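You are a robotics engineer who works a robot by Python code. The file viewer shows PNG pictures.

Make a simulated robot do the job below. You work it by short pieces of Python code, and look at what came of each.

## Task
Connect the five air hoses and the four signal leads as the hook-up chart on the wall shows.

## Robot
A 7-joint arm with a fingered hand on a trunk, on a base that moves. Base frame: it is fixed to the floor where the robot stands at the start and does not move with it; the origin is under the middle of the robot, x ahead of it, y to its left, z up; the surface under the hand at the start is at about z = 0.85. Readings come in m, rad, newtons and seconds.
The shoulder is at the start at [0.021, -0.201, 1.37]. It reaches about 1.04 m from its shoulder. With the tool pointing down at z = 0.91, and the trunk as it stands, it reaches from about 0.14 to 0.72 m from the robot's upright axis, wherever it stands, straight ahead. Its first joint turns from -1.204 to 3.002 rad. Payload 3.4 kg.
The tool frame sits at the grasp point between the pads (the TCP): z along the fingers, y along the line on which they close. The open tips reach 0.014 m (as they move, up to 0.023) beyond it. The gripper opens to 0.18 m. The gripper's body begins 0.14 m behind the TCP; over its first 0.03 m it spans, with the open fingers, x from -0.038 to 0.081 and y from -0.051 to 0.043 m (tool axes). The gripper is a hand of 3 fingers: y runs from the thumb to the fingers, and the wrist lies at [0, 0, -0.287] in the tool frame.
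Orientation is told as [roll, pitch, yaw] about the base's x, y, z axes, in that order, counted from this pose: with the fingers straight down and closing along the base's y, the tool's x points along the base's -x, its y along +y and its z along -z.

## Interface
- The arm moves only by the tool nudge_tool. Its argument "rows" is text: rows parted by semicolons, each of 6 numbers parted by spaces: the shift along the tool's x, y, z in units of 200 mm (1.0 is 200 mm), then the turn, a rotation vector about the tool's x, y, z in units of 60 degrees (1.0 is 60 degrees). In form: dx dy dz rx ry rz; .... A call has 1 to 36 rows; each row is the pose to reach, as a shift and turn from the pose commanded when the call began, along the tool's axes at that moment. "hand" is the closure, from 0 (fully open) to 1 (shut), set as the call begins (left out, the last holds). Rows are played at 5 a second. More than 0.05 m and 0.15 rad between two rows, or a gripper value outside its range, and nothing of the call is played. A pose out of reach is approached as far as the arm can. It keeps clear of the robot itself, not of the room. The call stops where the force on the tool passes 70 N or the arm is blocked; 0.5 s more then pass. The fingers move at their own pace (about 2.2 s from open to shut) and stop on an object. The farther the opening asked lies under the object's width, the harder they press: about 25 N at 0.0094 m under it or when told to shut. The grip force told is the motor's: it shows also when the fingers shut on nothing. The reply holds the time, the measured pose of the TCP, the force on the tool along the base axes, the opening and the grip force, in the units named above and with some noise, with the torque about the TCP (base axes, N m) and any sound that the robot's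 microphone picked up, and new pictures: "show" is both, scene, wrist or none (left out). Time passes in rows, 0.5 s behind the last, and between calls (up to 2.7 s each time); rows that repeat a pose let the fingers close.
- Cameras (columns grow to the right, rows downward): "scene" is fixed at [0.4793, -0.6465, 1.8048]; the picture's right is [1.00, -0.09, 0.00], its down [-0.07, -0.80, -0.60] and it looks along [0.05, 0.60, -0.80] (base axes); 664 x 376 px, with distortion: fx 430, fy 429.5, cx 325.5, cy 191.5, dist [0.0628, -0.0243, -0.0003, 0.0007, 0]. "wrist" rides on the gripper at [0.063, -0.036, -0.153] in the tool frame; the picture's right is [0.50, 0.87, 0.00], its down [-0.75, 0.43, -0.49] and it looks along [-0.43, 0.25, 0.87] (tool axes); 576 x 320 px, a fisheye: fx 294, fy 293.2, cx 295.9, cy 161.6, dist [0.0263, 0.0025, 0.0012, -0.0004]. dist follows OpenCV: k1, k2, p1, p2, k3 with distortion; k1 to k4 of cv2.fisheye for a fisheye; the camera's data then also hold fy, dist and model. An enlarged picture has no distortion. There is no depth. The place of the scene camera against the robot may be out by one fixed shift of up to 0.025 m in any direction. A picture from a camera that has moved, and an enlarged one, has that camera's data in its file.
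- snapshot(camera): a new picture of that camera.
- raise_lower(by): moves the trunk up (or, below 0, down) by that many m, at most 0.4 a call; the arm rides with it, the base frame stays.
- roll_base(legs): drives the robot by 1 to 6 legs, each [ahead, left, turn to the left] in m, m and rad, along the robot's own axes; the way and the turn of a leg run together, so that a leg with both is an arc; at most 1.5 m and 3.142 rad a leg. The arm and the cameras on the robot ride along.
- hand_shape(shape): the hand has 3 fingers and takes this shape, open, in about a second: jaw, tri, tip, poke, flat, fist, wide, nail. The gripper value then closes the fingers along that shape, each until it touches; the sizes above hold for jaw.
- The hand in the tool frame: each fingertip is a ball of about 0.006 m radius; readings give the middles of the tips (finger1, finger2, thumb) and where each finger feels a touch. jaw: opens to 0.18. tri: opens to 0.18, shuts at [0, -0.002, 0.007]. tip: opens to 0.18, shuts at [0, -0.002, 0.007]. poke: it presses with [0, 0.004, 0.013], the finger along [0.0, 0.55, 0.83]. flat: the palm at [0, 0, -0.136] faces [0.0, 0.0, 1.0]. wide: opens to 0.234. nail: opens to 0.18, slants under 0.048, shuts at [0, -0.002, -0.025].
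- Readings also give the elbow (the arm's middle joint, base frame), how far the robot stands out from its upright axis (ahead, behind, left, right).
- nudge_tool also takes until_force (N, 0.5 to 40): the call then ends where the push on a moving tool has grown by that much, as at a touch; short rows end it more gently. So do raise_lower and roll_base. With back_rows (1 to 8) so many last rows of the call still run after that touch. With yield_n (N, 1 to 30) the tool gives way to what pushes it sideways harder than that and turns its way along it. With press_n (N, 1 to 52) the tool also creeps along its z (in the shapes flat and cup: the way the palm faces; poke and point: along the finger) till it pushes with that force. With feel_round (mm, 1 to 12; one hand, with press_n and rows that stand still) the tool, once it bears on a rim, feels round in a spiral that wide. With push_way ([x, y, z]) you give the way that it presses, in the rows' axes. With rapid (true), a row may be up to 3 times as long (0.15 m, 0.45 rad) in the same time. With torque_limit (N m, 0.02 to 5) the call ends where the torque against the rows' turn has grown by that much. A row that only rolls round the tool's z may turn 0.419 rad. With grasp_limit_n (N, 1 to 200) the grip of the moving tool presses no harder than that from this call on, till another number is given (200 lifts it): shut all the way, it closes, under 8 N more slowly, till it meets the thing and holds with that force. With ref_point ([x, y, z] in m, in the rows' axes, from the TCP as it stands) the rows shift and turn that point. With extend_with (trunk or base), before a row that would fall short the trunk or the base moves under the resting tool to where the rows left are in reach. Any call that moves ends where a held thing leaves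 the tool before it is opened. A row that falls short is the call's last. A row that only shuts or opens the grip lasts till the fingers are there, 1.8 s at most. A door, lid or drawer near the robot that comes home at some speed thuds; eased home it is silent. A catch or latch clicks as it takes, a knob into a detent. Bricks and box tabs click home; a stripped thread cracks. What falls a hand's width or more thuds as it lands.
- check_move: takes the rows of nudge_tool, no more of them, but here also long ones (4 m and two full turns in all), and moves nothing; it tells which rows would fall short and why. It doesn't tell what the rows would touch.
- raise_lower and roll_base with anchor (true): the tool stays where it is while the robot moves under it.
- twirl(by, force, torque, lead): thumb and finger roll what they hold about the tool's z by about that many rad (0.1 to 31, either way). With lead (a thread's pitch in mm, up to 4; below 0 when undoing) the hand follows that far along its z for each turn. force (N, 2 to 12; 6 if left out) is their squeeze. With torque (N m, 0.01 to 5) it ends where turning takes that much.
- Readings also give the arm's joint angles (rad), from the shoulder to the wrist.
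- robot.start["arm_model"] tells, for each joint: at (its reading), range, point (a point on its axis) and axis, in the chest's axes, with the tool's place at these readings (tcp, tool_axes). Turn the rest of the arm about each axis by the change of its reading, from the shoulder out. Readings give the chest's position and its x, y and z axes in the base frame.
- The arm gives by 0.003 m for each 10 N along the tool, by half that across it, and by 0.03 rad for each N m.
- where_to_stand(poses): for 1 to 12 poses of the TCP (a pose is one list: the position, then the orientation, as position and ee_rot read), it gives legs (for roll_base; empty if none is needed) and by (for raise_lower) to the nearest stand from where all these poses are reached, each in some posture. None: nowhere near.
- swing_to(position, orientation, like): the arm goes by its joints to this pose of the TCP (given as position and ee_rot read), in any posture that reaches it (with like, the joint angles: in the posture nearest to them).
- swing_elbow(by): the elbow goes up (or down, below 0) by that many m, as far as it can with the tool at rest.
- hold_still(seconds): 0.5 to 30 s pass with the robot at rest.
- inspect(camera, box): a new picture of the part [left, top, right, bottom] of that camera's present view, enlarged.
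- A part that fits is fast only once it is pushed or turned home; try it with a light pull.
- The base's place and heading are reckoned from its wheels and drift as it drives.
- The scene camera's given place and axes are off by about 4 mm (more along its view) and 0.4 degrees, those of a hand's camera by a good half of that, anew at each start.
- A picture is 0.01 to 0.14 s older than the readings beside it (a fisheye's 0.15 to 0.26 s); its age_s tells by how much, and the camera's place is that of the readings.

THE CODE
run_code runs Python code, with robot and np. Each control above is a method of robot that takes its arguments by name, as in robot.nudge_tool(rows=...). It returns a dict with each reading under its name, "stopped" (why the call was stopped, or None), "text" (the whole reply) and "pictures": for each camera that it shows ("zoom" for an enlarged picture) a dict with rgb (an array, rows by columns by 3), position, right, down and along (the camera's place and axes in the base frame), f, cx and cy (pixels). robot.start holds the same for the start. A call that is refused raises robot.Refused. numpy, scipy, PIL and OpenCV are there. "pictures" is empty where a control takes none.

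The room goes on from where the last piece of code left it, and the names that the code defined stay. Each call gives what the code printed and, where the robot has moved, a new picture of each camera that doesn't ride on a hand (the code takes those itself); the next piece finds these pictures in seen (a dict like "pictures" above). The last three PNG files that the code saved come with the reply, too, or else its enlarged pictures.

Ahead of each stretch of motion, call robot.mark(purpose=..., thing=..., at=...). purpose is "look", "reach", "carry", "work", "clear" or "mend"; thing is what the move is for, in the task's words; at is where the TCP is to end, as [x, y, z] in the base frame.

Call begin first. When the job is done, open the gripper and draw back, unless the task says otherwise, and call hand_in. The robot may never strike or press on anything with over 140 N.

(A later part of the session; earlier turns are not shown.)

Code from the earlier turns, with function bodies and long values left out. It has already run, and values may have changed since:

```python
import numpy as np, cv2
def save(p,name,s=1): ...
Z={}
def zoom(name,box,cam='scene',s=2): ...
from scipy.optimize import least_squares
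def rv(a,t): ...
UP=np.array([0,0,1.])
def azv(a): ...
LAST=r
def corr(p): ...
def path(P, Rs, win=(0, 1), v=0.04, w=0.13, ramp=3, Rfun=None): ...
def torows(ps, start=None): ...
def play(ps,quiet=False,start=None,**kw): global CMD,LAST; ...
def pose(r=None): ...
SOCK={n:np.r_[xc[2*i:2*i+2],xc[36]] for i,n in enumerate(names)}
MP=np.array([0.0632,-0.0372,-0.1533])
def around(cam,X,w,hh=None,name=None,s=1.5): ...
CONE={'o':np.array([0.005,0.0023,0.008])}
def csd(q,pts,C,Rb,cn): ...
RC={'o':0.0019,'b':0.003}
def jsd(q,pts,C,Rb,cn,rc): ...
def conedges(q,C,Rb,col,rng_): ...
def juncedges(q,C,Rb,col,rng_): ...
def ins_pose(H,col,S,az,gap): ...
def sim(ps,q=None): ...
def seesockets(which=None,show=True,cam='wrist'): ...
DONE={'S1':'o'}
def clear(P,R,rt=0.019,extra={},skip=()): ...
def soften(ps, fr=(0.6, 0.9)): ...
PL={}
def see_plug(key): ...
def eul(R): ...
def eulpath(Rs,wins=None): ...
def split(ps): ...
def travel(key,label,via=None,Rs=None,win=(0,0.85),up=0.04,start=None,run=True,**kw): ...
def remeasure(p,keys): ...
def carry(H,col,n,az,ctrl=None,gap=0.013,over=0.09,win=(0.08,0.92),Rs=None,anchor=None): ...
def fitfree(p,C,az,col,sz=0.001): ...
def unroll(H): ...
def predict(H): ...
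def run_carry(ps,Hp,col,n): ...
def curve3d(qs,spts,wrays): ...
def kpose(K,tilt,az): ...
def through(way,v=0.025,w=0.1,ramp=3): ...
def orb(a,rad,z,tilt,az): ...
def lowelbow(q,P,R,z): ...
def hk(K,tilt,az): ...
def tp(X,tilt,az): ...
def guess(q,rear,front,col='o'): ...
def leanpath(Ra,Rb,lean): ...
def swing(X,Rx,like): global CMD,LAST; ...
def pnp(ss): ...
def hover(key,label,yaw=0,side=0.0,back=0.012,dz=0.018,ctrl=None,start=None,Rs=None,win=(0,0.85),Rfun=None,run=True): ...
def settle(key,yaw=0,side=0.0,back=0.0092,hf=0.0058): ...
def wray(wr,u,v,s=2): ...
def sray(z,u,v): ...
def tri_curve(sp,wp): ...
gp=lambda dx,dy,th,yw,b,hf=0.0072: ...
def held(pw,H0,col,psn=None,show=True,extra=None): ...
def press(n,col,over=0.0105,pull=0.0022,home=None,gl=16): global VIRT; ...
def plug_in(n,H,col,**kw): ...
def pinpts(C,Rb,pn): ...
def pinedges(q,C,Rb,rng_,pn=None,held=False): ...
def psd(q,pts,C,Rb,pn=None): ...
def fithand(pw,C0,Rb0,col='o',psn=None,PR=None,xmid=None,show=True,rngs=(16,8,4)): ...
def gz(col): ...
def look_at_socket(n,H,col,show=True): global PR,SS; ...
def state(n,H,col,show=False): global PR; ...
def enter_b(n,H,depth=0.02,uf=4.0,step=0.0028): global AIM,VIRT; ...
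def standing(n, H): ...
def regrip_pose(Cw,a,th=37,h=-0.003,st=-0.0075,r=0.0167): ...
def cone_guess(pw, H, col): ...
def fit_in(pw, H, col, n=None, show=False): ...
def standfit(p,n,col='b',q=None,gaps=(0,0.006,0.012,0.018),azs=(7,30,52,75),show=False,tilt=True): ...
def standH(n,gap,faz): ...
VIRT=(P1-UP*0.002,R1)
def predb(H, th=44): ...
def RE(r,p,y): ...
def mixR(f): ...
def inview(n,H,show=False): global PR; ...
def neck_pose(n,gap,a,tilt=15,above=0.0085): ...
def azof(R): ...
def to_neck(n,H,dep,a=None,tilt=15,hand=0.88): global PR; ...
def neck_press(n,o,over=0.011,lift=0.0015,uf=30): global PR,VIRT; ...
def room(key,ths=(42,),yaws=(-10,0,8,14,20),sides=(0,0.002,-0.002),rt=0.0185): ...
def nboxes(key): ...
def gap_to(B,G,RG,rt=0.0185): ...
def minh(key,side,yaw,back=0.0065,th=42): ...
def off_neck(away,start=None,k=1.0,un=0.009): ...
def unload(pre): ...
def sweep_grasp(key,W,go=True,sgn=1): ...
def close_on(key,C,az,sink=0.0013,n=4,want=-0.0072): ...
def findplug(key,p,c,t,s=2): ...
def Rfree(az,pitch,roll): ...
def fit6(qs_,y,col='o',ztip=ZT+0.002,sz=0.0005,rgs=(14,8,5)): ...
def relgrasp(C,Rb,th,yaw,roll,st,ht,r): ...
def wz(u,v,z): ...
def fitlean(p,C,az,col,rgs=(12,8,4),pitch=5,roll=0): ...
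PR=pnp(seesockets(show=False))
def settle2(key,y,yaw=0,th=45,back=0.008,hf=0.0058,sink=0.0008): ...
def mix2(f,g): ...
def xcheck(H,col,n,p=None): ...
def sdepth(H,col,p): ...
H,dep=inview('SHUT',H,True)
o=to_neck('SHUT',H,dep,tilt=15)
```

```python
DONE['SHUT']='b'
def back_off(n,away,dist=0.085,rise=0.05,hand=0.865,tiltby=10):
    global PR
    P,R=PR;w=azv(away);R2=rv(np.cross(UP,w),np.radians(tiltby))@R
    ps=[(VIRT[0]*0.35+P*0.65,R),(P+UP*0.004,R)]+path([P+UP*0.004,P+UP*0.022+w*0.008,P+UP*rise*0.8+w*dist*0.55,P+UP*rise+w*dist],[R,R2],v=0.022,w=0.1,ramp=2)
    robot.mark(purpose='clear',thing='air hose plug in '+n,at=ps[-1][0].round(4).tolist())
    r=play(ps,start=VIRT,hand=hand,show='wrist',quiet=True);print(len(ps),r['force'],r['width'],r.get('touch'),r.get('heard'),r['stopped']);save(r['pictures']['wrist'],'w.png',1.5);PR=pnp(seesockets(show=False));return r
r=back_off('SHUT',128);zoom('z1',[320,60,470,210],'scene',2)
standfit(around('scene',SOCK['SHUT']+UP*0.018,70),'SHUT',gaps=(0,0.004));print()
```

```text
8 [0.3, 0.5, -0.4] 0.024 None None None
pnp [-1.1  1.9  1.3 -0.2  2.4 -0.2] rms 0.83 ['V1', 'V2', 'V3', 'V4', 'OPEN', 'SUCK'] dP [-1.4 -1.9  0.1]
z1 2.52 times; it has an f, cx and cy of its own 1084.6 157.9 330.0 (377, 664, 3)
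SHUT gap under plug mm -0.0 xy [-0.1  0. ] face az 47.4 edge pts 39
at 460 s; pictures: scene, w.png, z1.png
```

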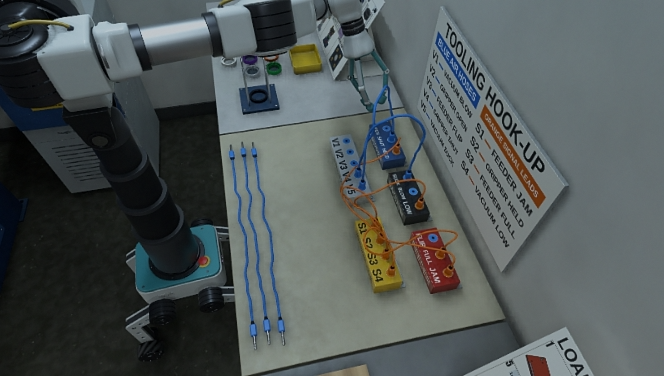

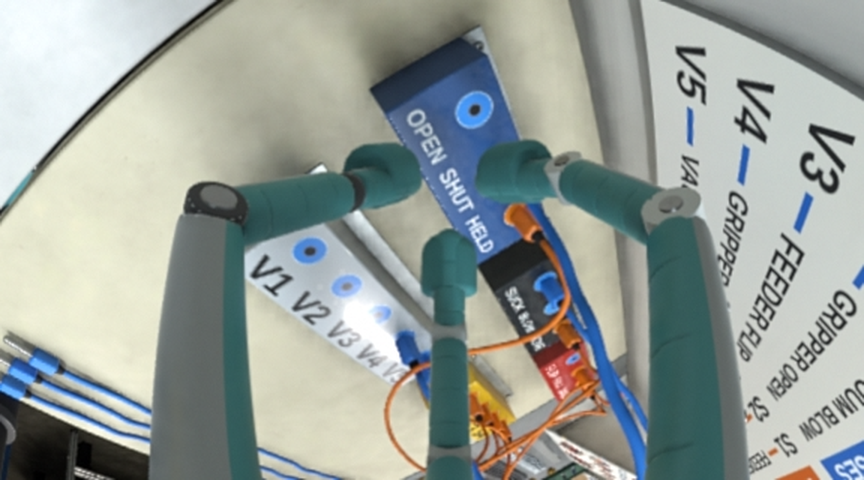

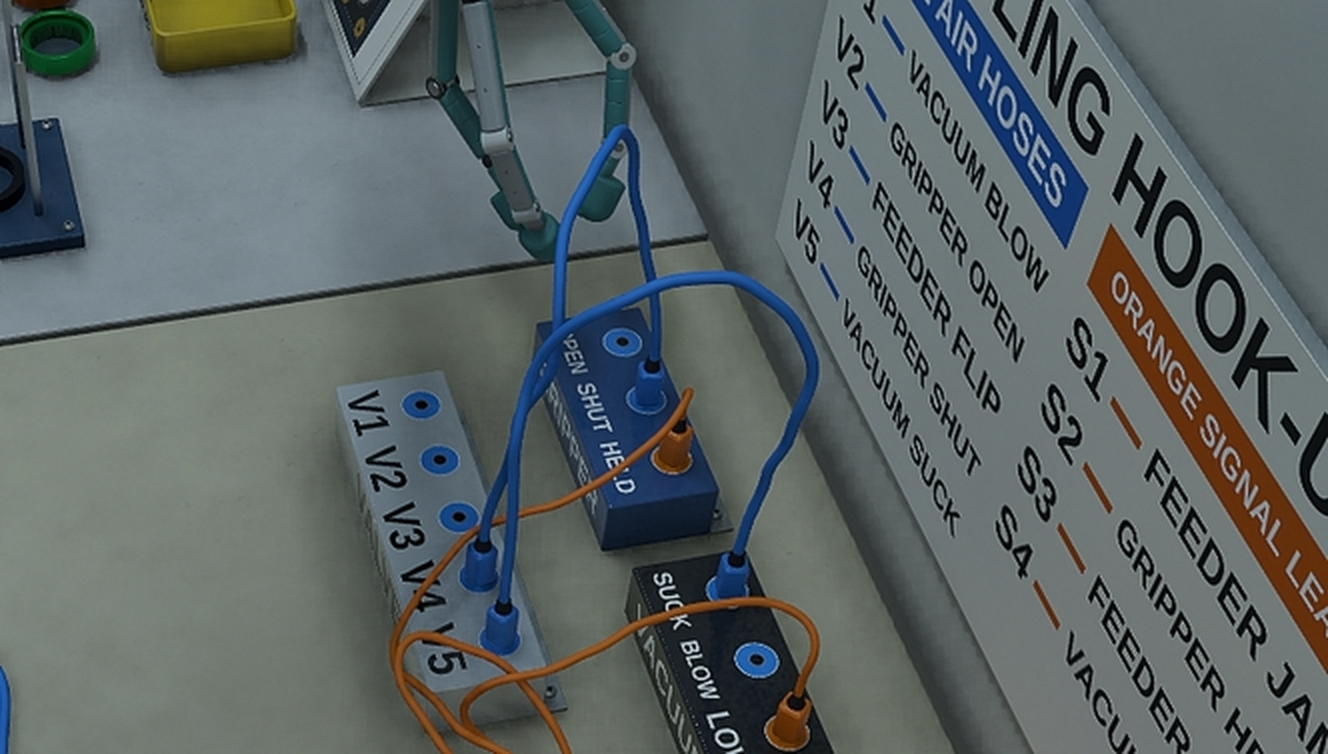

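```python
remeasure(around('scene',np.array([0.34,0.24,0.858]),70,name='z2',s=1.5),['B3f','B2f','B1f'])
for back in (0.002,0.007):
    for yaw in (3,10,18): print(back,yaw,[minh('B3f',-s_/1000,yaw,back,48) for s_ in (2,6,10,14,18,22)])
wr=corr(LAST['pictures']['wrist']);qs=corr(Z['z1'])
tri_curve([(680,425),(690,397),(680,418),(645,452),(600,482),(555,505),(510,516),(480,528),(450,556),(415,600),(396,640),(398,680),(425,715)],[(760,400),(745,440),(700,458),(640,468),(560,488),(530,510),(518,555),(535,600),(560,622)])
```

```text
B3f [0.3696 0.2356] 96.6 0.49 65 moved [-3.5 -0.8]
B2f [0.338 0.24 ] 97.0 0.85 66 moved [-3.3 -0.5]
B1f [0.3041 0.232 ] 97.3 0.92 66 moved [-3.6 -0.6]
0.002 3 [np.float64(11.6), np.float64(5.6), np.float64(5.6), np.float64(5.6), np.float64(5.6), np.float64(5.6)]
0.002 10 [np.float64(5.6), np.float64(5.6), np.float64(5.6), np.float64(5.6), np.float64(5.6), np.float64(5.6)]
0.002 18 [np.float64(5.6), np.float64(5.6), np.float64(5.6), np.float64(5.6), np.float64(5.6), np.float64(5.6)]
0.007 3 [np.float64(5.6), np.float64(5.6), np.float64(5.6), np.float64(5.6), np.float64(5.6), np.float64(5.6)]
0.007 10 [np.float64(5.6), np.float64(5.6), np.float64(5.6), np.float64(5.6), np.float64(5.6), np.float64(5.6)]
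0.007 18 [np.float64(5.6), np.float64(5.6), np.float64(5.6), np.float64(5.6), np.float64(5.6), np.float64(5.6)]
(760, 400) [([0.778, 0.151, 0.963], np.float64(0.9))]
(745, 440) [([0.765, 0.13, 0.968], np.float64(0.0))]
(700, 458) [([0.742, 0.115, 0.957], np.float64(0.0))]
(640, 468) [([0.711, 0.107, 0.941], np.float64(0.1))]
(560, 488) [([0.664, 0.103, 0.927], np.float64(0.1))]
(530, 510) [([0.639, 0.085, 0.921], np.float64(0.0))]
(518, 555) [([0.611, 0.043, 0.925], np.float64(0.0)), ([0.604, 0.018, 0.913], np.float64(0.0))]
(535, 600) [([0.605, 0.018, 0.951], np.float64(0.0)), ([0.601, 0.004, 0.945], np.float64(0.0))]
(560, 622) [([0.617, 0.025, 0.976], np.float64(0.0)), ([0.604, -0.03, 0.957], np.float64(0.1))]
at 460 s; pictures: z2.png
```

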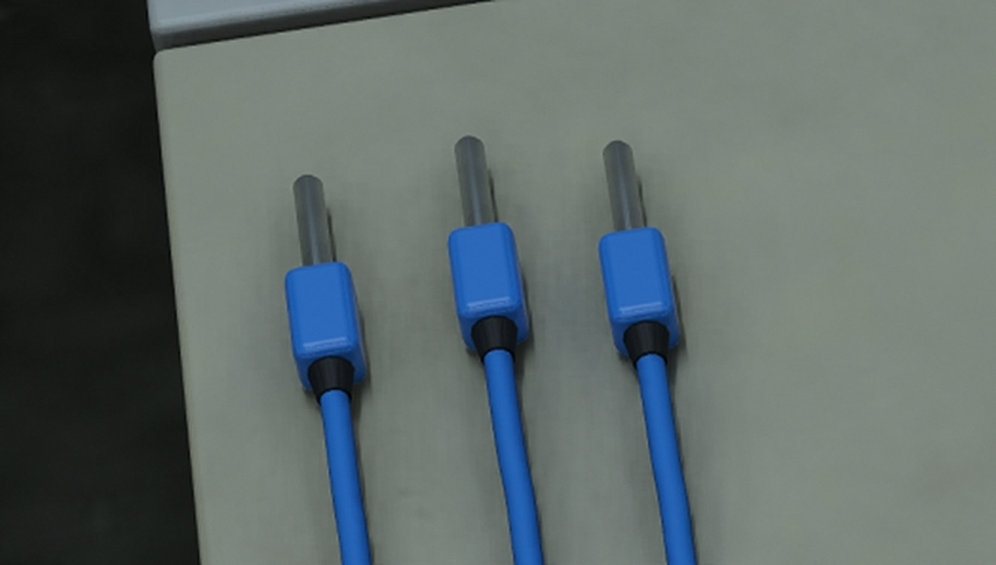

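```python
for k in ('B3f','B2f','B1f'): PL[k]=(PL[k][0]+[0.003,0.0006],PL[k][1],'b')
p0,Ra=pose();C,az,col=PL['B3f'];G1=np.r_[C,0.885]
ok=hover('B3f','far plug of the next air hose',yaw=5,side=-0.0015,back=0.008,th=47,ctrl=[p0+np.array([-0.07,0.01,0.03]),np.array([0.47,0.25,1.02])],win=(0.05,0.85));print(ok)
```

```text
15 min clearance (np.float64(8.1), 'B2f')
[-0.4, 0.5, 0.1] None [1.063, 0.979, -1.881, 2.253, 1.059, -0.497, 2.848] [0.3358, -0.2854, 1.2496] None None
g1 3.66 times; it has an f, cx and cy of its own 1076.2 271.5 334.2 (576, 576, 3)
moved [-0.5 -1.3] az 96.5 rms 0.75 91 [[-6.3, -18.1, 24.3], [-8.1, 13.4, 23.0], [13.8, -0.1, 45.0]]
True
at 463 s; pictures: scene, w.png, g1.png
```

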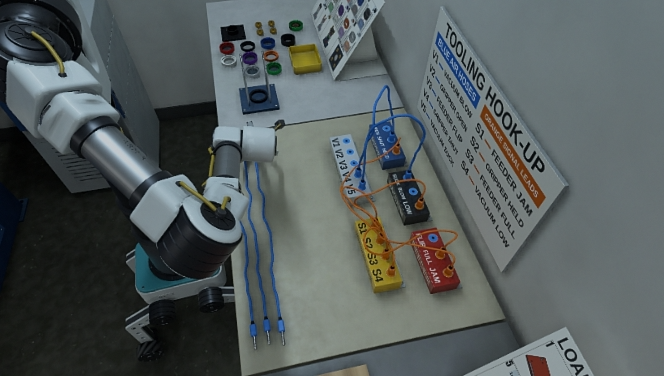

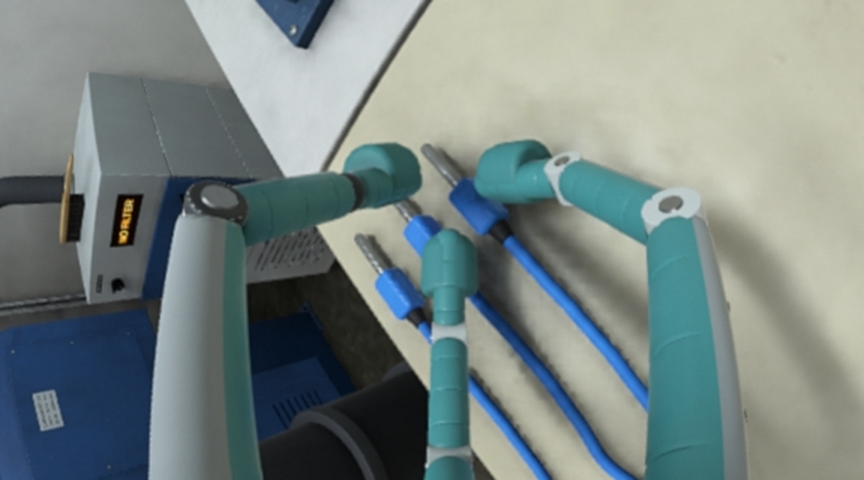

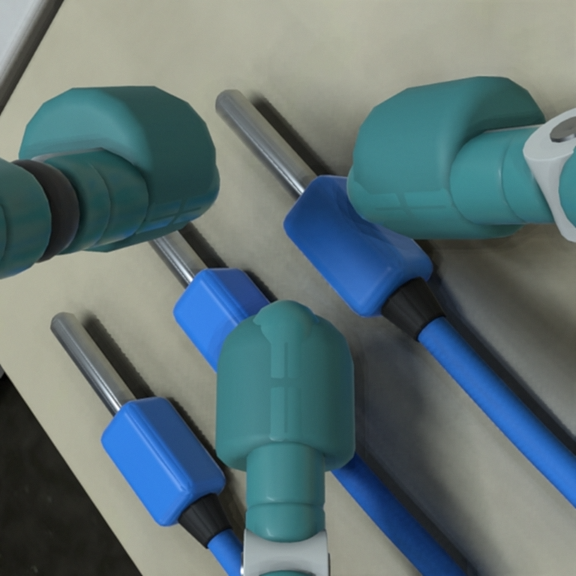

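```python
close_on.__defaults__=(0.0022,4,-0.0075)
H=settle('B3f',yaw=5,side=-0.0015,back=0.0085,hf=0.0056,th=47)
```

```text
g1 4.27 times; it has an f, cx and cy of its own 1255.4 269.0 340.8 (576, 576, 3)
flank [[-6.7, -18.0, 8.4], [-9.2, 14.1, 7.3], [11.2, -0.3, 26.9]] az 96.8 0.7 130 [[0.0141, 0.0109, 0.0139], [-0.0142, 0.0115, 0.0147], None] [-0.7, -0.1, 2.1]
grip 7.1 0.0119 [0.9, -0.1, 2.9] [[0.0111, 0.0052, 0.0072], [-0.0114, 0.0039, 0.0075], [0.0, -0.0076, 0.0057]] [[0.0073, 0.0053, 0.0074], [-0.0064, 0.0042, 0.0057], [0.0009, -0.0072, 0.0105]]
g2 5.28 times; it has an f, cx and cy of its own 1553.3 306.5 476.9 (576, 576, 3)
C [ 1.3  0.7 11.6] th 46.8 yaw 6.0 roll -0.0 tip [  5.8 -30.5  40.9] rms 0.42 52 54 29 148
depth votes [2.2 2.1 1.8] -> 2.0 C [ 0.6  1.2 13.4] tips [[-6.0, -11.2, 1.8], [-7.2, 11.3, 2.5], [1.1, 0.7, 11.6]]
at 466 s; pictures: scene, g1.png, g2.png, ov.png
```

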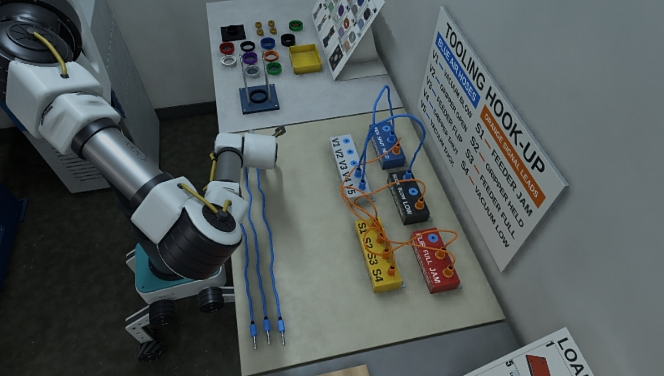

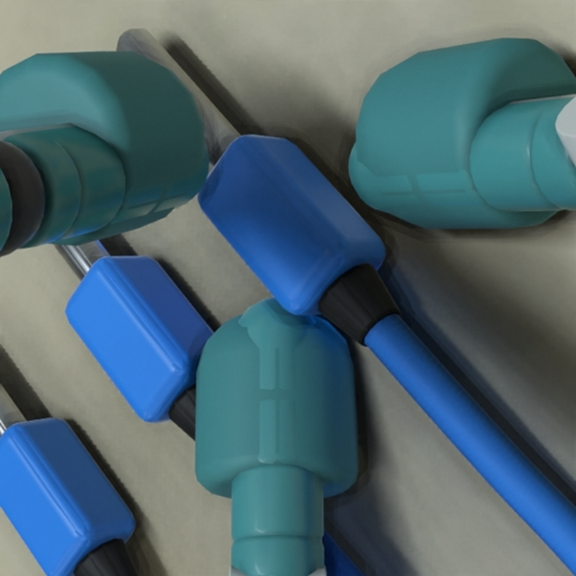

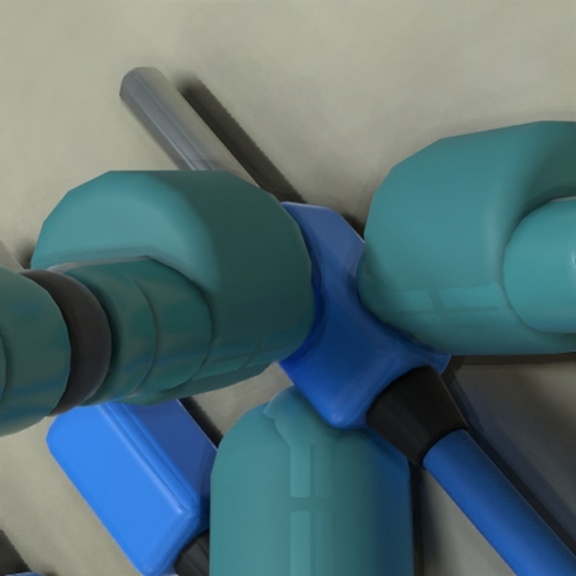

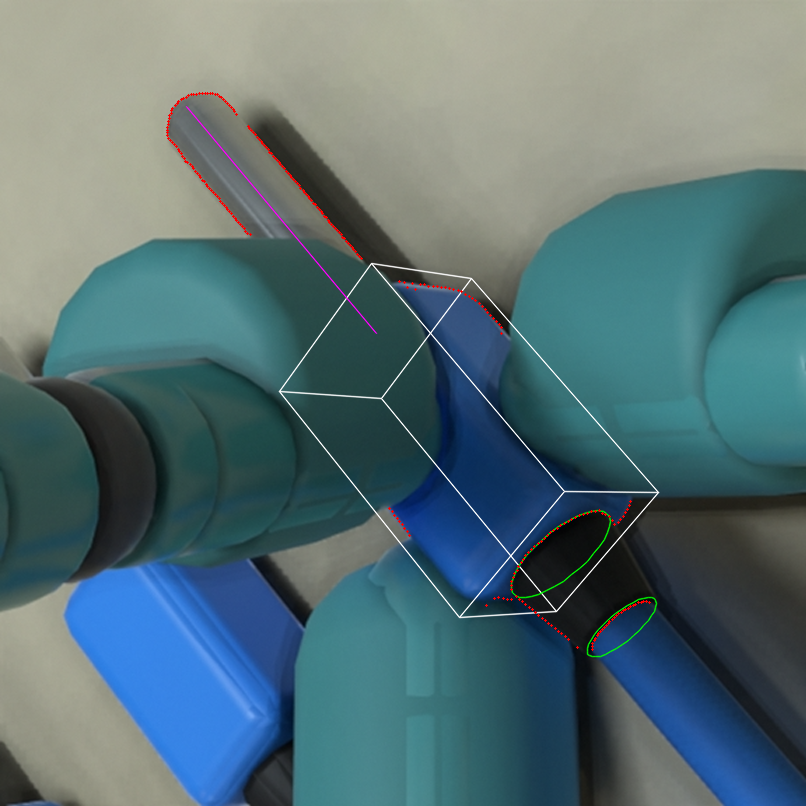

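```python
Hp=predb(H,45);Pi,Ri=ins_pose(Hp,'b',SOCK['V3'],-62,0.016);p0,Ra=pose();e0=np.degrees(eul(Ra));e1=np.degrees(eul(Ri));print(e0,e1,Pi)
way=[(p0,Ra),(p0+np.array([0.008,-0.006,0.035]),mix2(0.02,0.1)),(np.array([0.46,0.205,1.0]),mix2(0.3,0.8)),(np.array([0.56,0.175,1.07]),mix2(0.68,1.1)),(Pi+np.array([-0.012,0.008,0.085]),mix2(0.96,1.02)),(Pi+np.array([0,0,0.035]),Ri),(Pi,Ri)]
ps=soften(through(way,v=0.036,w=0.13),(0.85,));t=robot.check_move(rows=torows(ps)[0])['text'];s_=sim(ps);print(len(ps),t[:22],s_[-1].round(2),s_[:,5].max(),s_[:,6].max(),min(clear(*x,0.011) for x in ps))
if 'every row' in t and s_[:,5].max()<-0.25 and s_[:,6].max()<2.97:
    H=run_carry(ps,Hp,'b','V3');xcheck(H,'b','V3')
```

```text
[ -43.1566   -0.086  -168.5595] [  45.      -6.023 -152.   ] [0.6483 0.1485 0.9595]
19 every row is in reach
 [ 1.57  0.08 -2.21  1.46  1.35 -1.67  2.66  0.    0.47  0.04  1.36] -0.4769418024925222 2.7775848232212126 (np.float64(39.3), 'plug V4')
time: 470.8 | position: [0.6502, 0.1486, 0.9569] | ee_rot: [0.789, -0.107, -2.65] | force: [-0.2, 0.6, 0.1] | torque: [0.04, 0.0, 0.02] | width: 0.0094 | gripper_force: 7.1 | fingertips: [[0.0111, 0.0063, 0.0075], [-0.0108, 0.0058, 0.0072], [-0.0002, -0.0059, 0.0063]] | touch: [[0.006, 0.006, 0.0073], [-0.007, 0.0056, 0.007], [-0.0004, -0.0032, 0.0103]] | joint angles: [1.574, 0.056, -2.232, 1.457, 1.368, -1.663, 2.669] | joints allow a turn about the tool's z of: [0.349, -5.585]
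  n 19 err [ 0.7513  0.6068 -1.5007] [-0.2018  0.0532  0.0784] stopped None
g2 5.28 times; it has an f, cx and cy of its own 1553.3 306.5 476.9 (576, 576, 3)
pnp [-0.2  2.8  1.6 -0.3  1.6 -0.1] rms 0.64 ['V2', 'V3', 'SUCK', 'BLOW'] dP [-1.8 -2.3  1.5]
C [ 1.3  1.6 13.2] th 49.9 yaw 4.2 roll 0.1 tip [  4.4 -31.2  40.8] rms 0.56 16 71 27 129
depth votes [2.2 1.6 1.6] -> 1.7 C [ 0.7  2.1 14.7] tips [[-7.0, -11.0, 2.9], [-8.5, 10.9, 3.3], [0.7, 0.9, 11.6]]
tip-V3 [-3.9  0.6 15.9] dir [-0.068  0.056 -0.996]
at 471 s; pictures: scene, ov.png, h2.png, ov2.png
```

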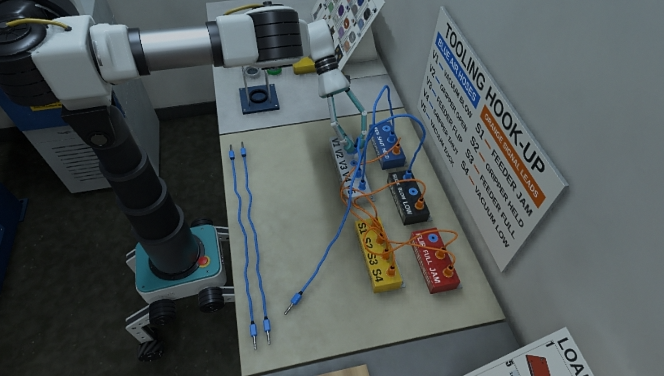

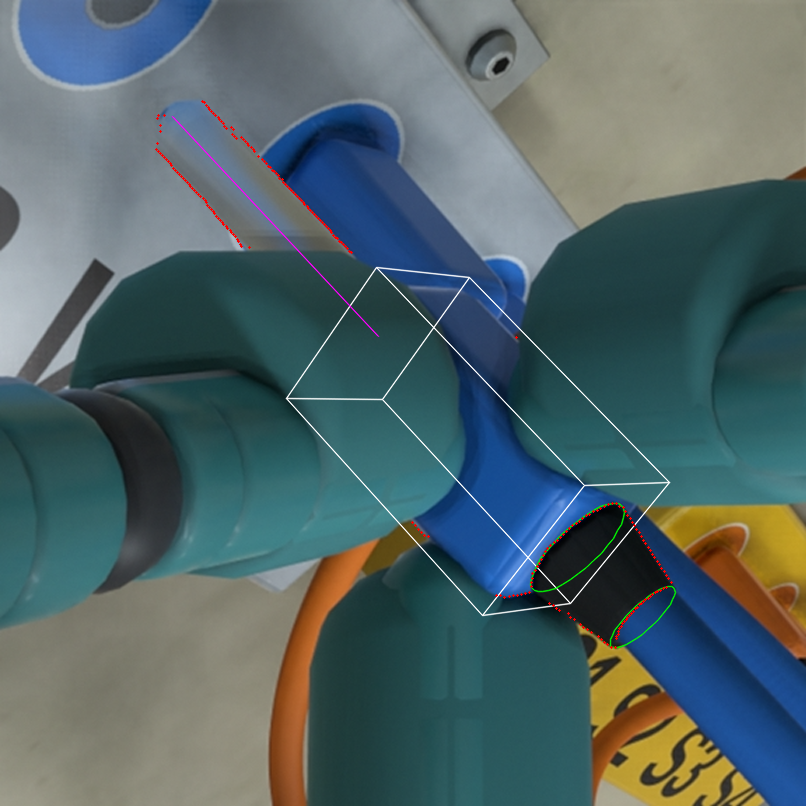

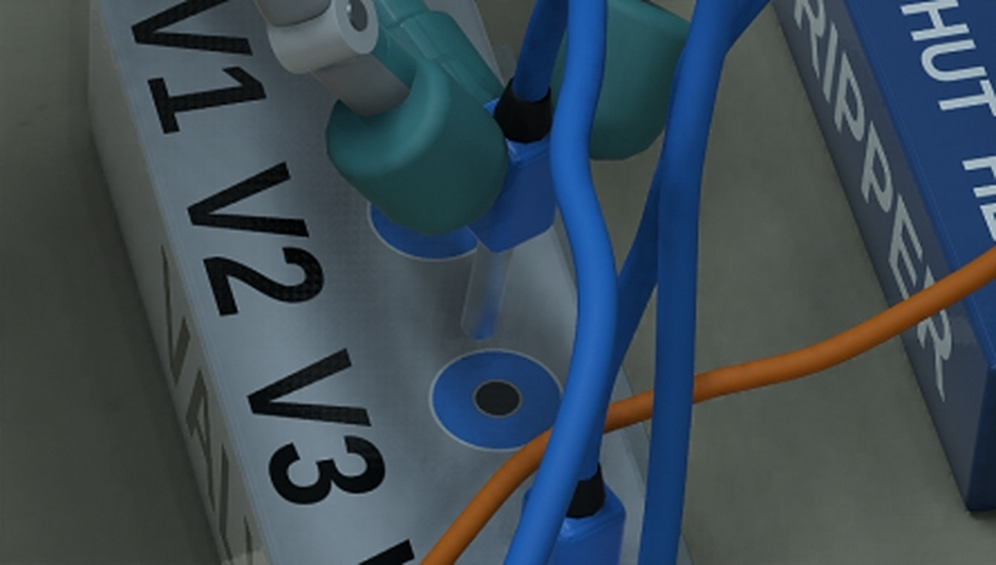

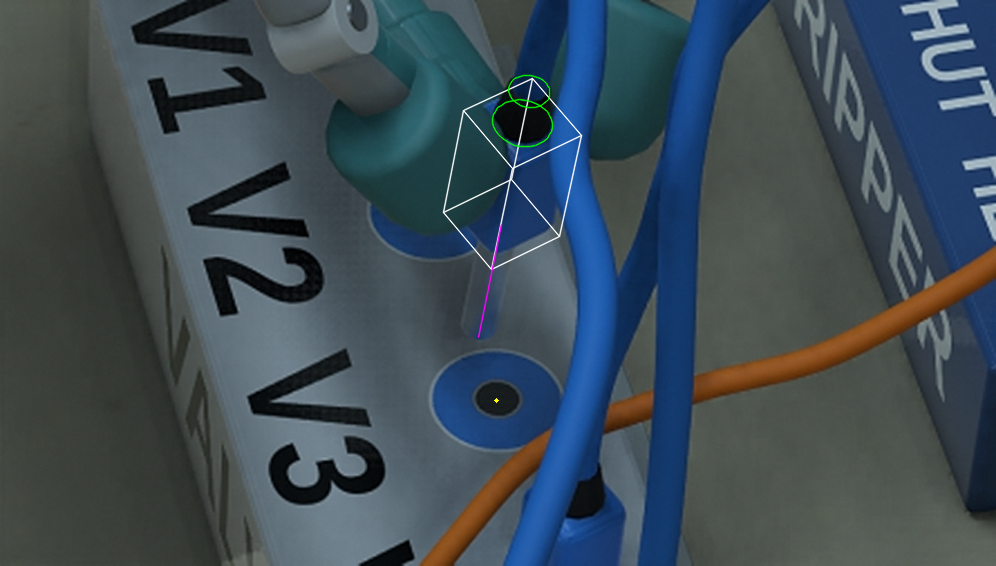

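```python
H=sdepth(H,'b',Z['h2'])
r=enter_b('V3',H,depth=0.017,uf=4.0)
H,dep=inview('V3',H,True);p=around('scene',SOCK['V3']+UP*0.03,70,name='h2',s=1.5);o=standfit(p,'V3',gaps=(0.03-dep,),azs=(10,28,45))
```

```text
scene depth fix [-0.5  0.1] rms 0.84 30 14
enter: force [0.5, -0.6, -2.7] heard None stopped stopped in row 10: the force on the tool changed by as much as was asked; the commanded pose now lies on the row's line, as far along as the tool got [[0.0111, 0.0063, 0.0075], [-0.0108, 0.0058, 0.0072], [-0.0002, -0.0059, 0.0063]]
pnp [-1.1  1.   1.9 -0.3  4.9  0.6] rms 0.69 ['V1', 'V2', 'V3', 'SUCK', 'BLOW', 'LOW', 'S1'] dP [-1.  -2.  -0.1]
g2 5.07 times; it has an f, cx and cy of its own 1490.5 266.1 403.0 (576, 576, 3)
depth 14.3 body off [-0.2 -0.2] dir [ 0.007  0.004 -1.   ] tips [[-6.5, -10.8, 2.4], [-8.1, 11.1, 2.7], [1.1, 1.3, 11.0]] rms 0.25 30 58 18
V3 gap under plug mm 15.8 xy [-0.1  0. ] face az 37.4 edge pts 14
at 474 s; pictures: scene, g2.png, ov.png, h2.png
```

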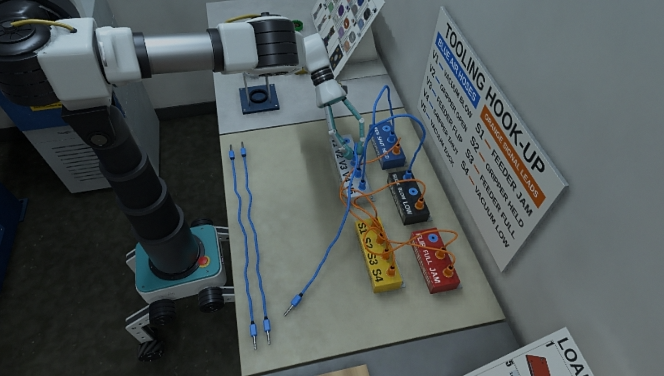

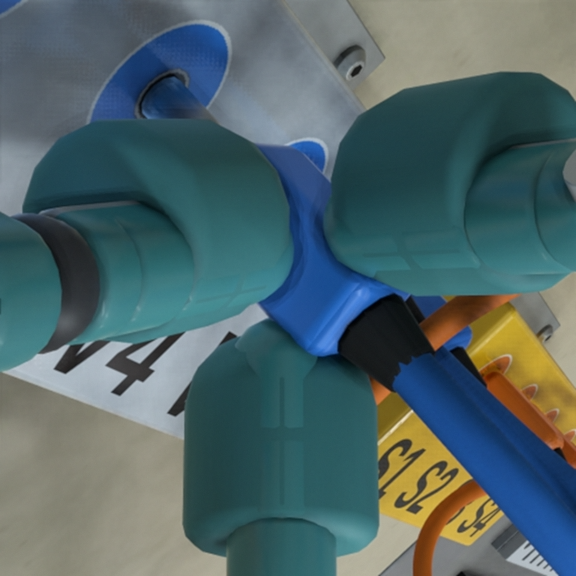

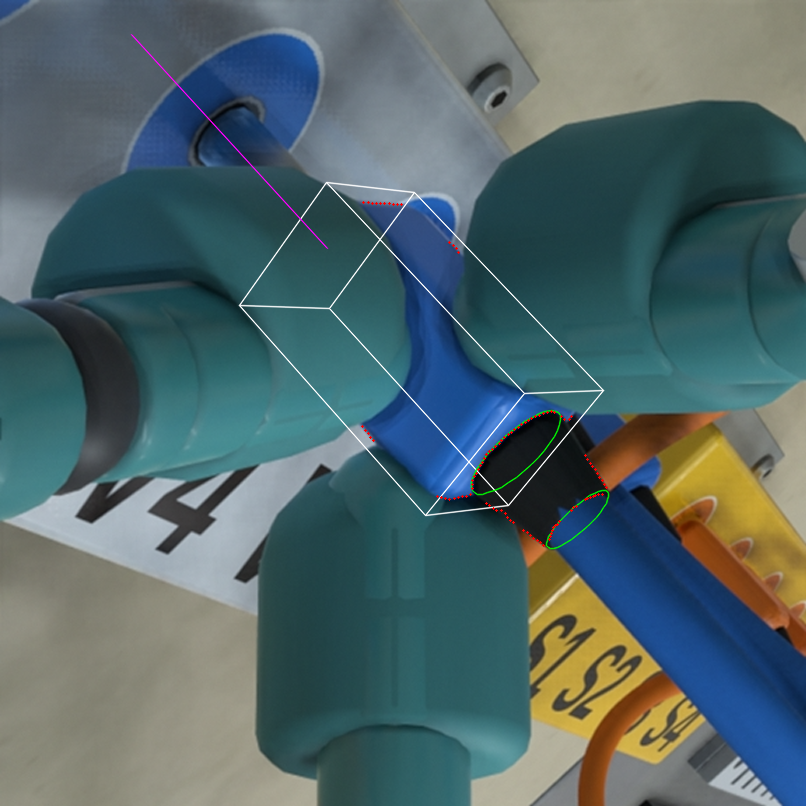

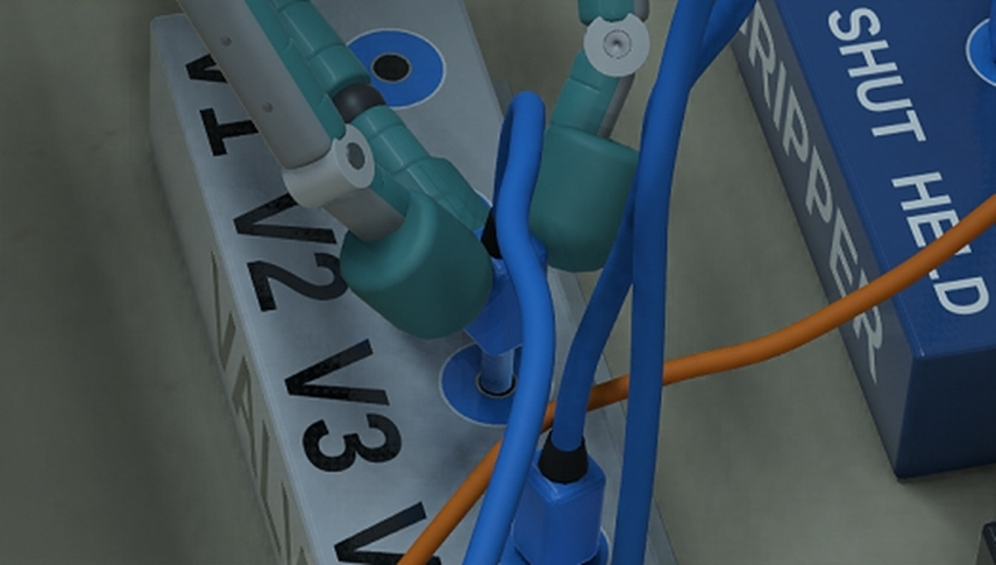

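```python
o=to_neck('V3',H,dep,a=-64,tilt=16);around('scene',SOCK['V3']+UP*0.05,100,name='h2',s=1.5)
```

```text
10 every row is in reach
 [ 1.61  0.44 -2.06  1.66  1.39 -1.32  2.57  0.    0.47 -0.09  1.38] (np.float64(6.6), 'V')
[-0.3, 0.1, 0.2] 0.0212 None None
pnp [-2.7  1.6  0.9 -5.  12.5  1.1] rms 0.94 ['V1', 'V2', 'V5', 'SUCK', 'BLOW'] dP [-2.  -1.7  0.6]
g2 4.64 times; it has an f, cx and cy of its own 1362.8 267.7 369.1 (576, 576, 3)
depth 13.6 body off [ 0.5 -0.7] dir [-0.01  0.02 -1.  ] tips [[-24.4, -15.6, -7.1], [-24.6, 13.9, -7.4], [-16.0, -0.8, 18.3]] rms 0.31 75 60 27
still to go [ 0.3 -0.9  0.1]
at 477 s; pictures: scene, g2.png, ov.png, h2.png
```

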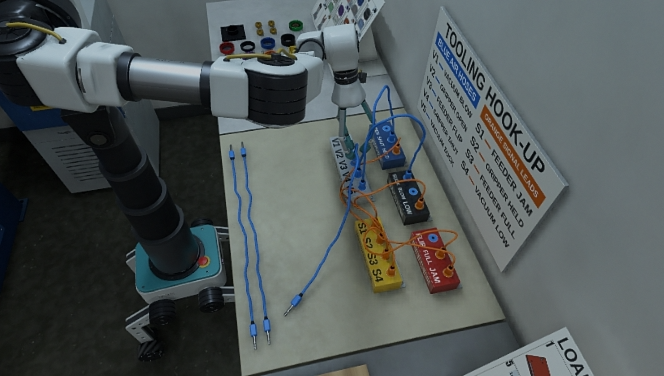

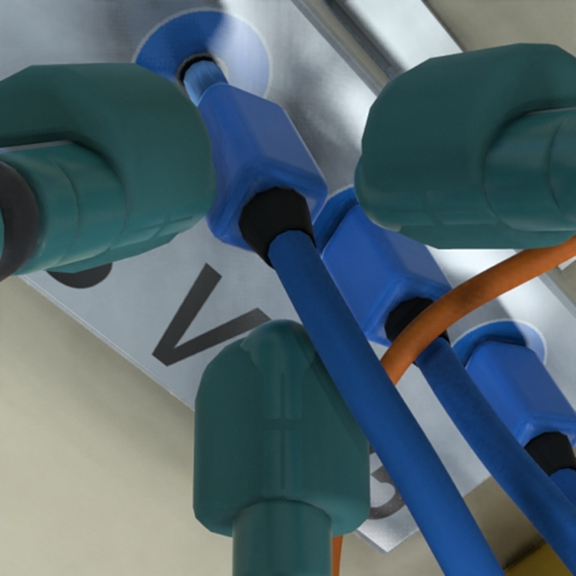

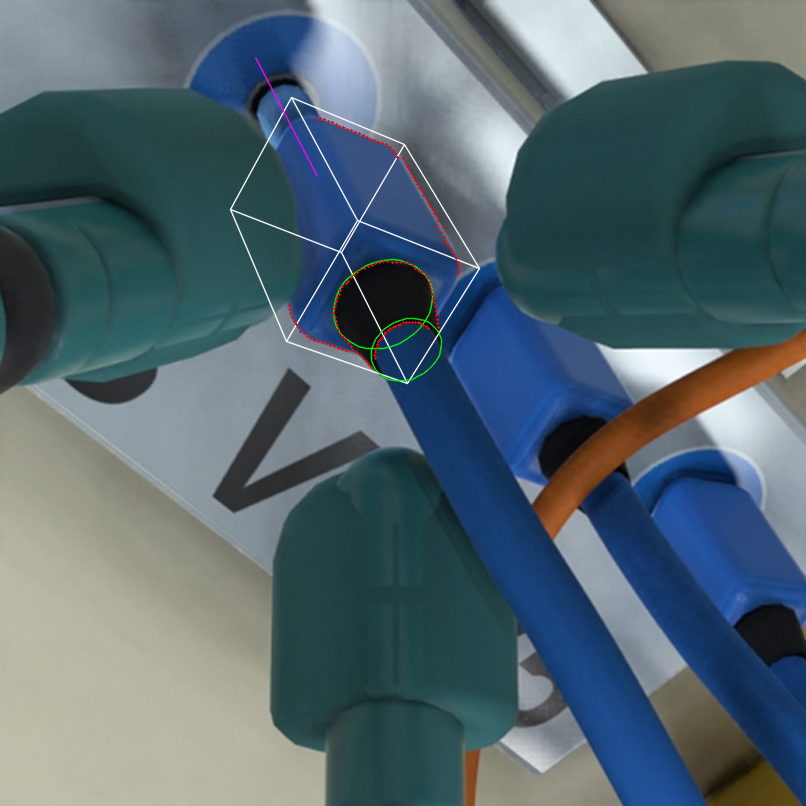

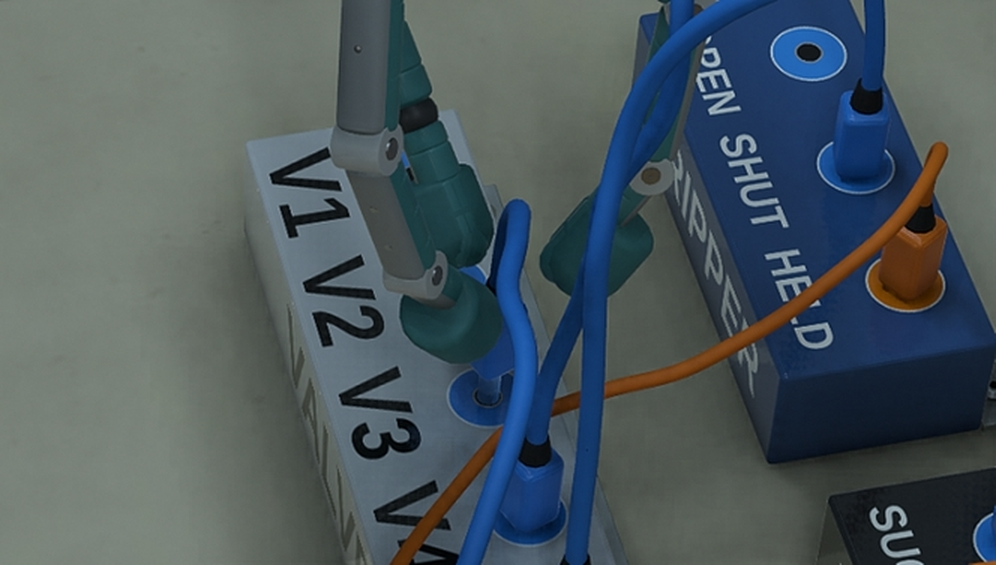

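```python
r=neck_press('V3',o,lift=0.0012)
```

```text
force [-3.7, 1.3, 17.9] heard snap stopped None grip 9.5 [[0.0063, 0.0061, 0.0082], [-0.0087, 0.0053, 0.0078], [-0.0003, -0.0037, 0.0062]]
pnp [-1.5  2.6  1.2 -0.8  4.  -0.3] rms 0.80 ['V1', 'V2', 'V5', 'SUCK', 'BLOW', 'LOW', 'S1'] dP [-2.4 -1.9  0.4]
tips over the block, mm 33.3
g2 5.61 times; it has an f, cx and cy of its own 1650.8 263.9 384.8 (576, 576, 3)
at 480 s; pictures: scene, g2.png, h2.png
```

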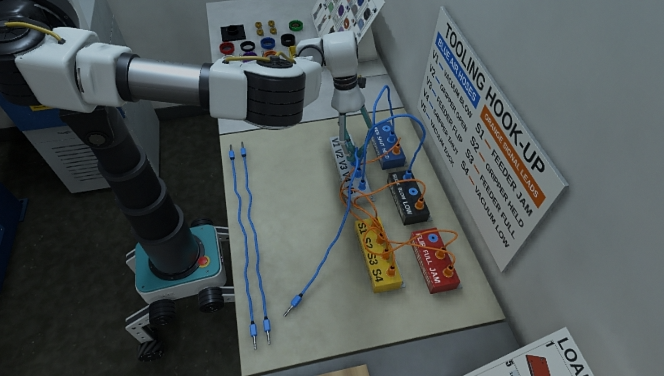

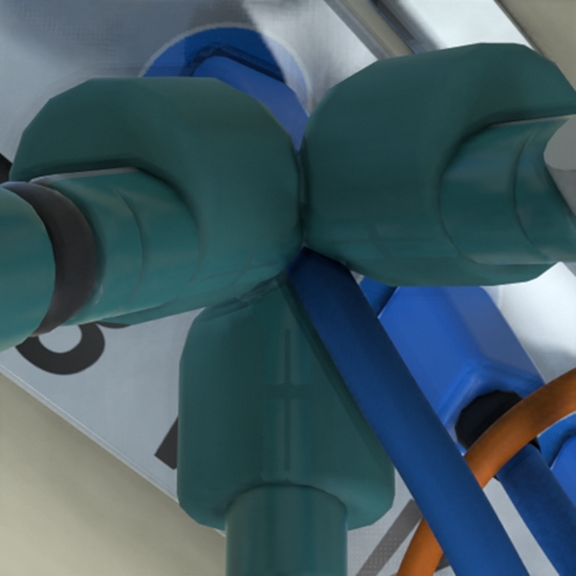

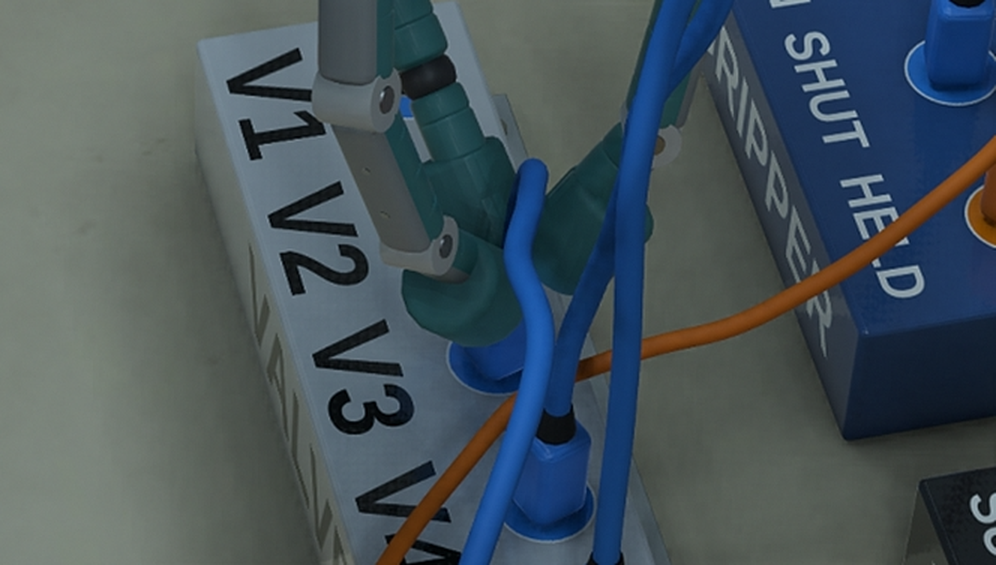

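```python
DONE['V3']='b'
for back in (0.003,0.008):
    for yaw in (3,10,18): print(back,yaw,[minh('B2f',-s_/1000,yaw,back,48) for s_ in (1.5,6,10,14,18)])
pre=unload(off_neck(120,k=1.2))[:4];p1=pre[-1][0];C,az,col=PL['B2f'];G1=np.r_[C,0.885]
ok=hover('B2f','far plug of the next air hose',yaw=14,side=-0.0015,back=0.005,th=48,pre=pre,start=VIRT,ctrl=[p1+np.array([-0.035,0.055,0.06]),np.array([0.45,0.25,1.03])],win=(0.12,0.88));print(ok)
zoom('z1',[270,80,470,330],'scene',2)
```

```text
0.003 3 [np.float64(14.1), np.float64(9.6), np.float64(5.6), np.float64(5.6), np.float64(5.6)]
0.003 10 [np.float64(11.1), np.float64(5.6), np.float64(5.6), np.float64(5.6), np.float64(5.6)]
0.003 18 [np.float64(5.6), np.float64(5.6), np.float64(5.6), np.float64(5.6), np.float64(5.6)]
0.008 3 [np.float64(13.1), np.float64(5.6), np.float64(5.6), np.float64(5.6), np.float64(5.6)]
0.008 10 [np.float64(5.6), np.float64(5.6), np.float64(5.6), np.float64(5.6), np.float64(5.6)]
0.008 18 [np.float64(5.6), np.float64(5.6), np.float64(5.6), np.float64(5.6), np.float64(5.6)]
17 min clearance (np.float64(9.5), 'B1f')
[0.4, -0.5, -0.4] None [1.056, 0.929, -1.848, 2.243, 1.234, -0.578, 2.609] [0.352, -0.2671, 1.2491] None None
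g1 3.66 times; it has an f, cx and cy of its own 1076.2 271.5 334.2 (576, 576, 3)
moved [-1.4 -0.2] az 96.9 rms 0.63 103 [[-0.1, -19.7, 22.5], [-6.6, 12.4, 23.7], [17.8, 1.6, 42.4]]
True
z1 1.51 times; it has an f, cx and cy of its own 651.0 265.3 168.1 (377, 664, 3)
at 484 s; pictures: scene, w.png, g1.png, z1.png
```

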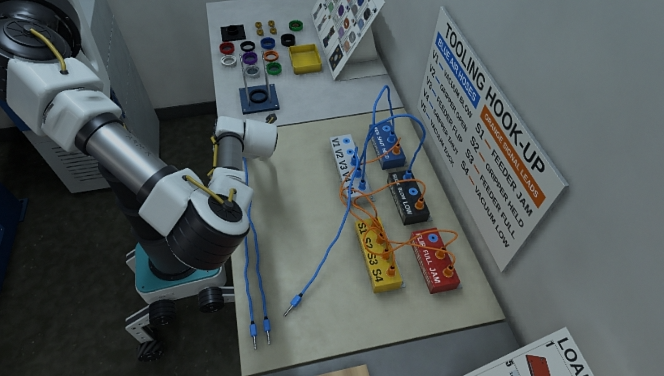

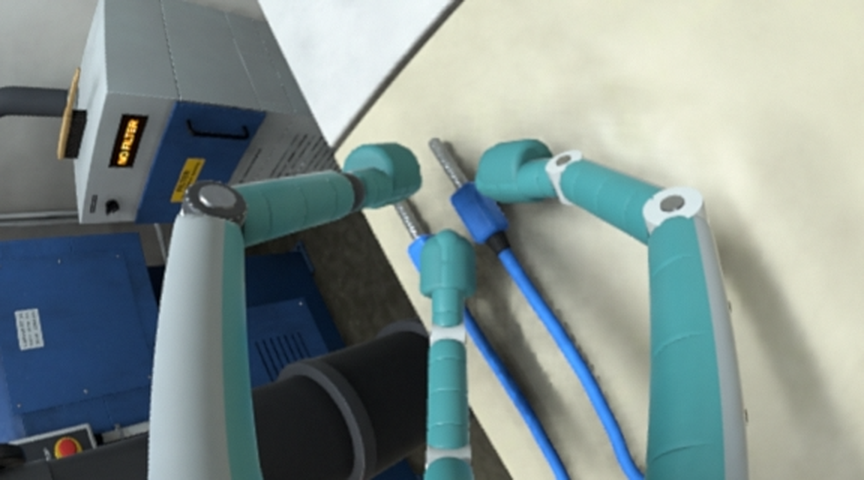

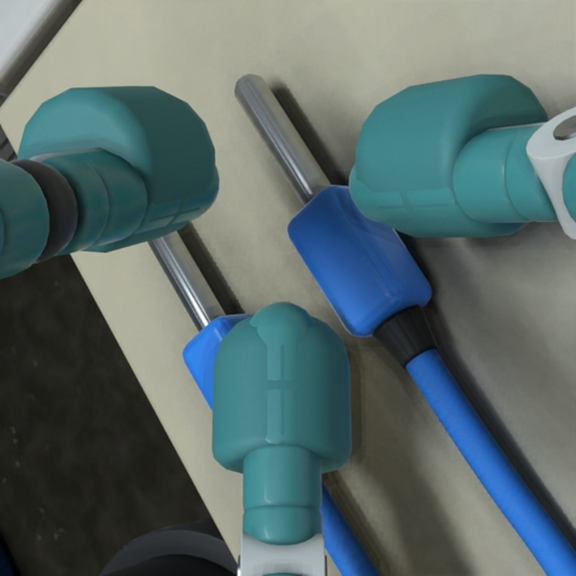

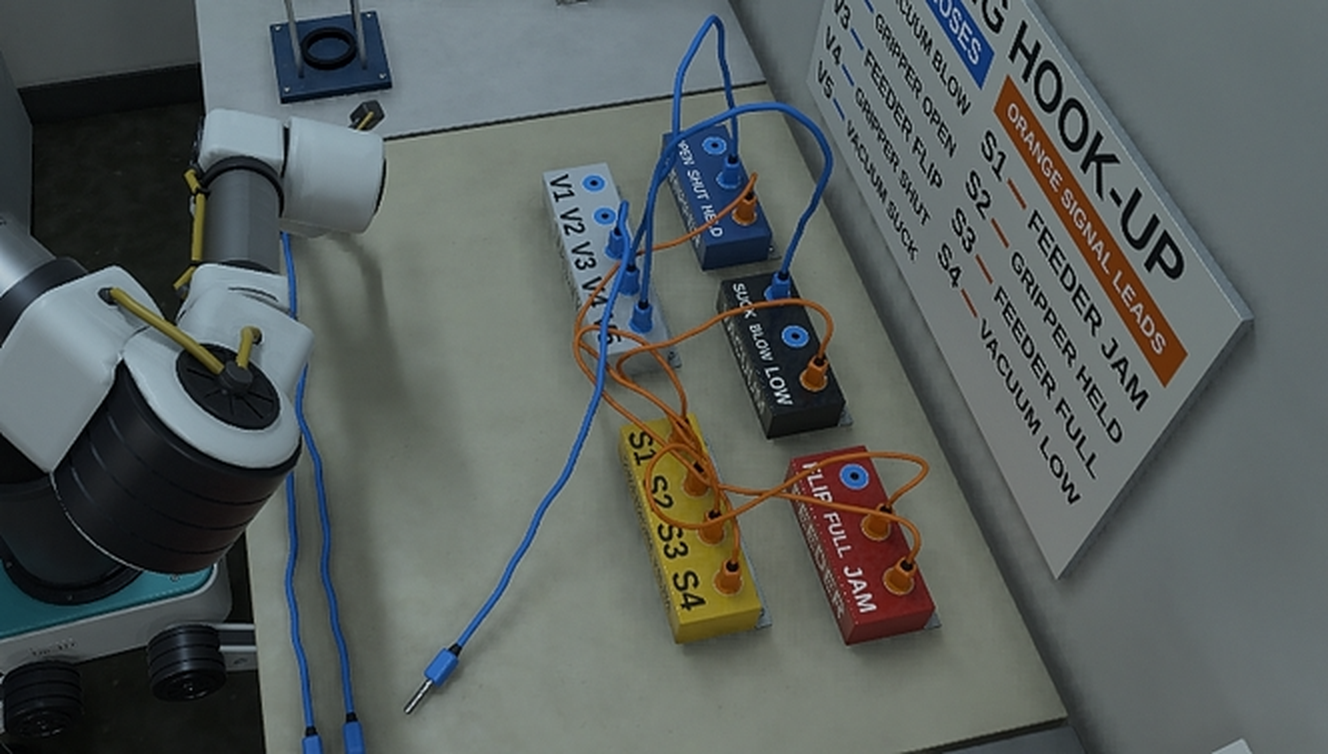

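```python
PL['B1f']=(PL['B1f'][0]+[-0.0012,-0.0004],PL['B1f'][1],'b')
H=sweep_grasp('B2f',[(-1.5,13,6,11,48),(-4,9,8,6.5,47),(-7.5,4,9,5.6,46)])
```

```text
7 room [np.float64(7.5), np.float64(3.1), np.float64(1.7), np.float64(1.6), np.float64(1.8), np.float64(1.8), np.float64(1.9)]
g1 4.27 times; it has an f, cx and cy of its own 1255.4 269.0 340.8 (576, 576, 3)
flank [[-6.2, -17.0, 7.0], [-9.9, 14.1, 6.5], [12.3, 0.1, 25.8]] az 93.9 hand az 100.9271887368188 0.52 138 [[0.0129, 0.0121, 0.0148], [-0.0138, 0.0127, 0.014], None] [-0.8, -0.7, 3.5]
grip 7.0 0.0121 [0.1, 0.2, 1.6] [[0.0112, 0.0046, 0.0068], [-0.0112, 0.0048, 0.0068], [-0.0008, -0.0088, 0.0064]] [[0.0072, 0.0042, 0.0061], [-0.0067, 0.0046, 0.006], [-0.0002, -0.0075, 0.0105]]
g2 5.28 times; it has an f, cx and cy of its own 1553.3 306.5 476.9 (576, 576, 3)
C [ 1.7  0.6 10.6] th 45.6 yaw 6.9 roll 1.0 tip [  6.9 -29.9  40.5] rms 0.34 61 48 29 153
depth votes [2.2 2.6 2.4] -> 2.4 C [ 0.9  1.3 12.8] tips [[-5.3, -11.0, 2.1], [-8.1, 11.2, 1.6], [2.5, 2.2, 11.6]]
at 487 s; pictures: scene, g1.png, g2.png, ov.png
```

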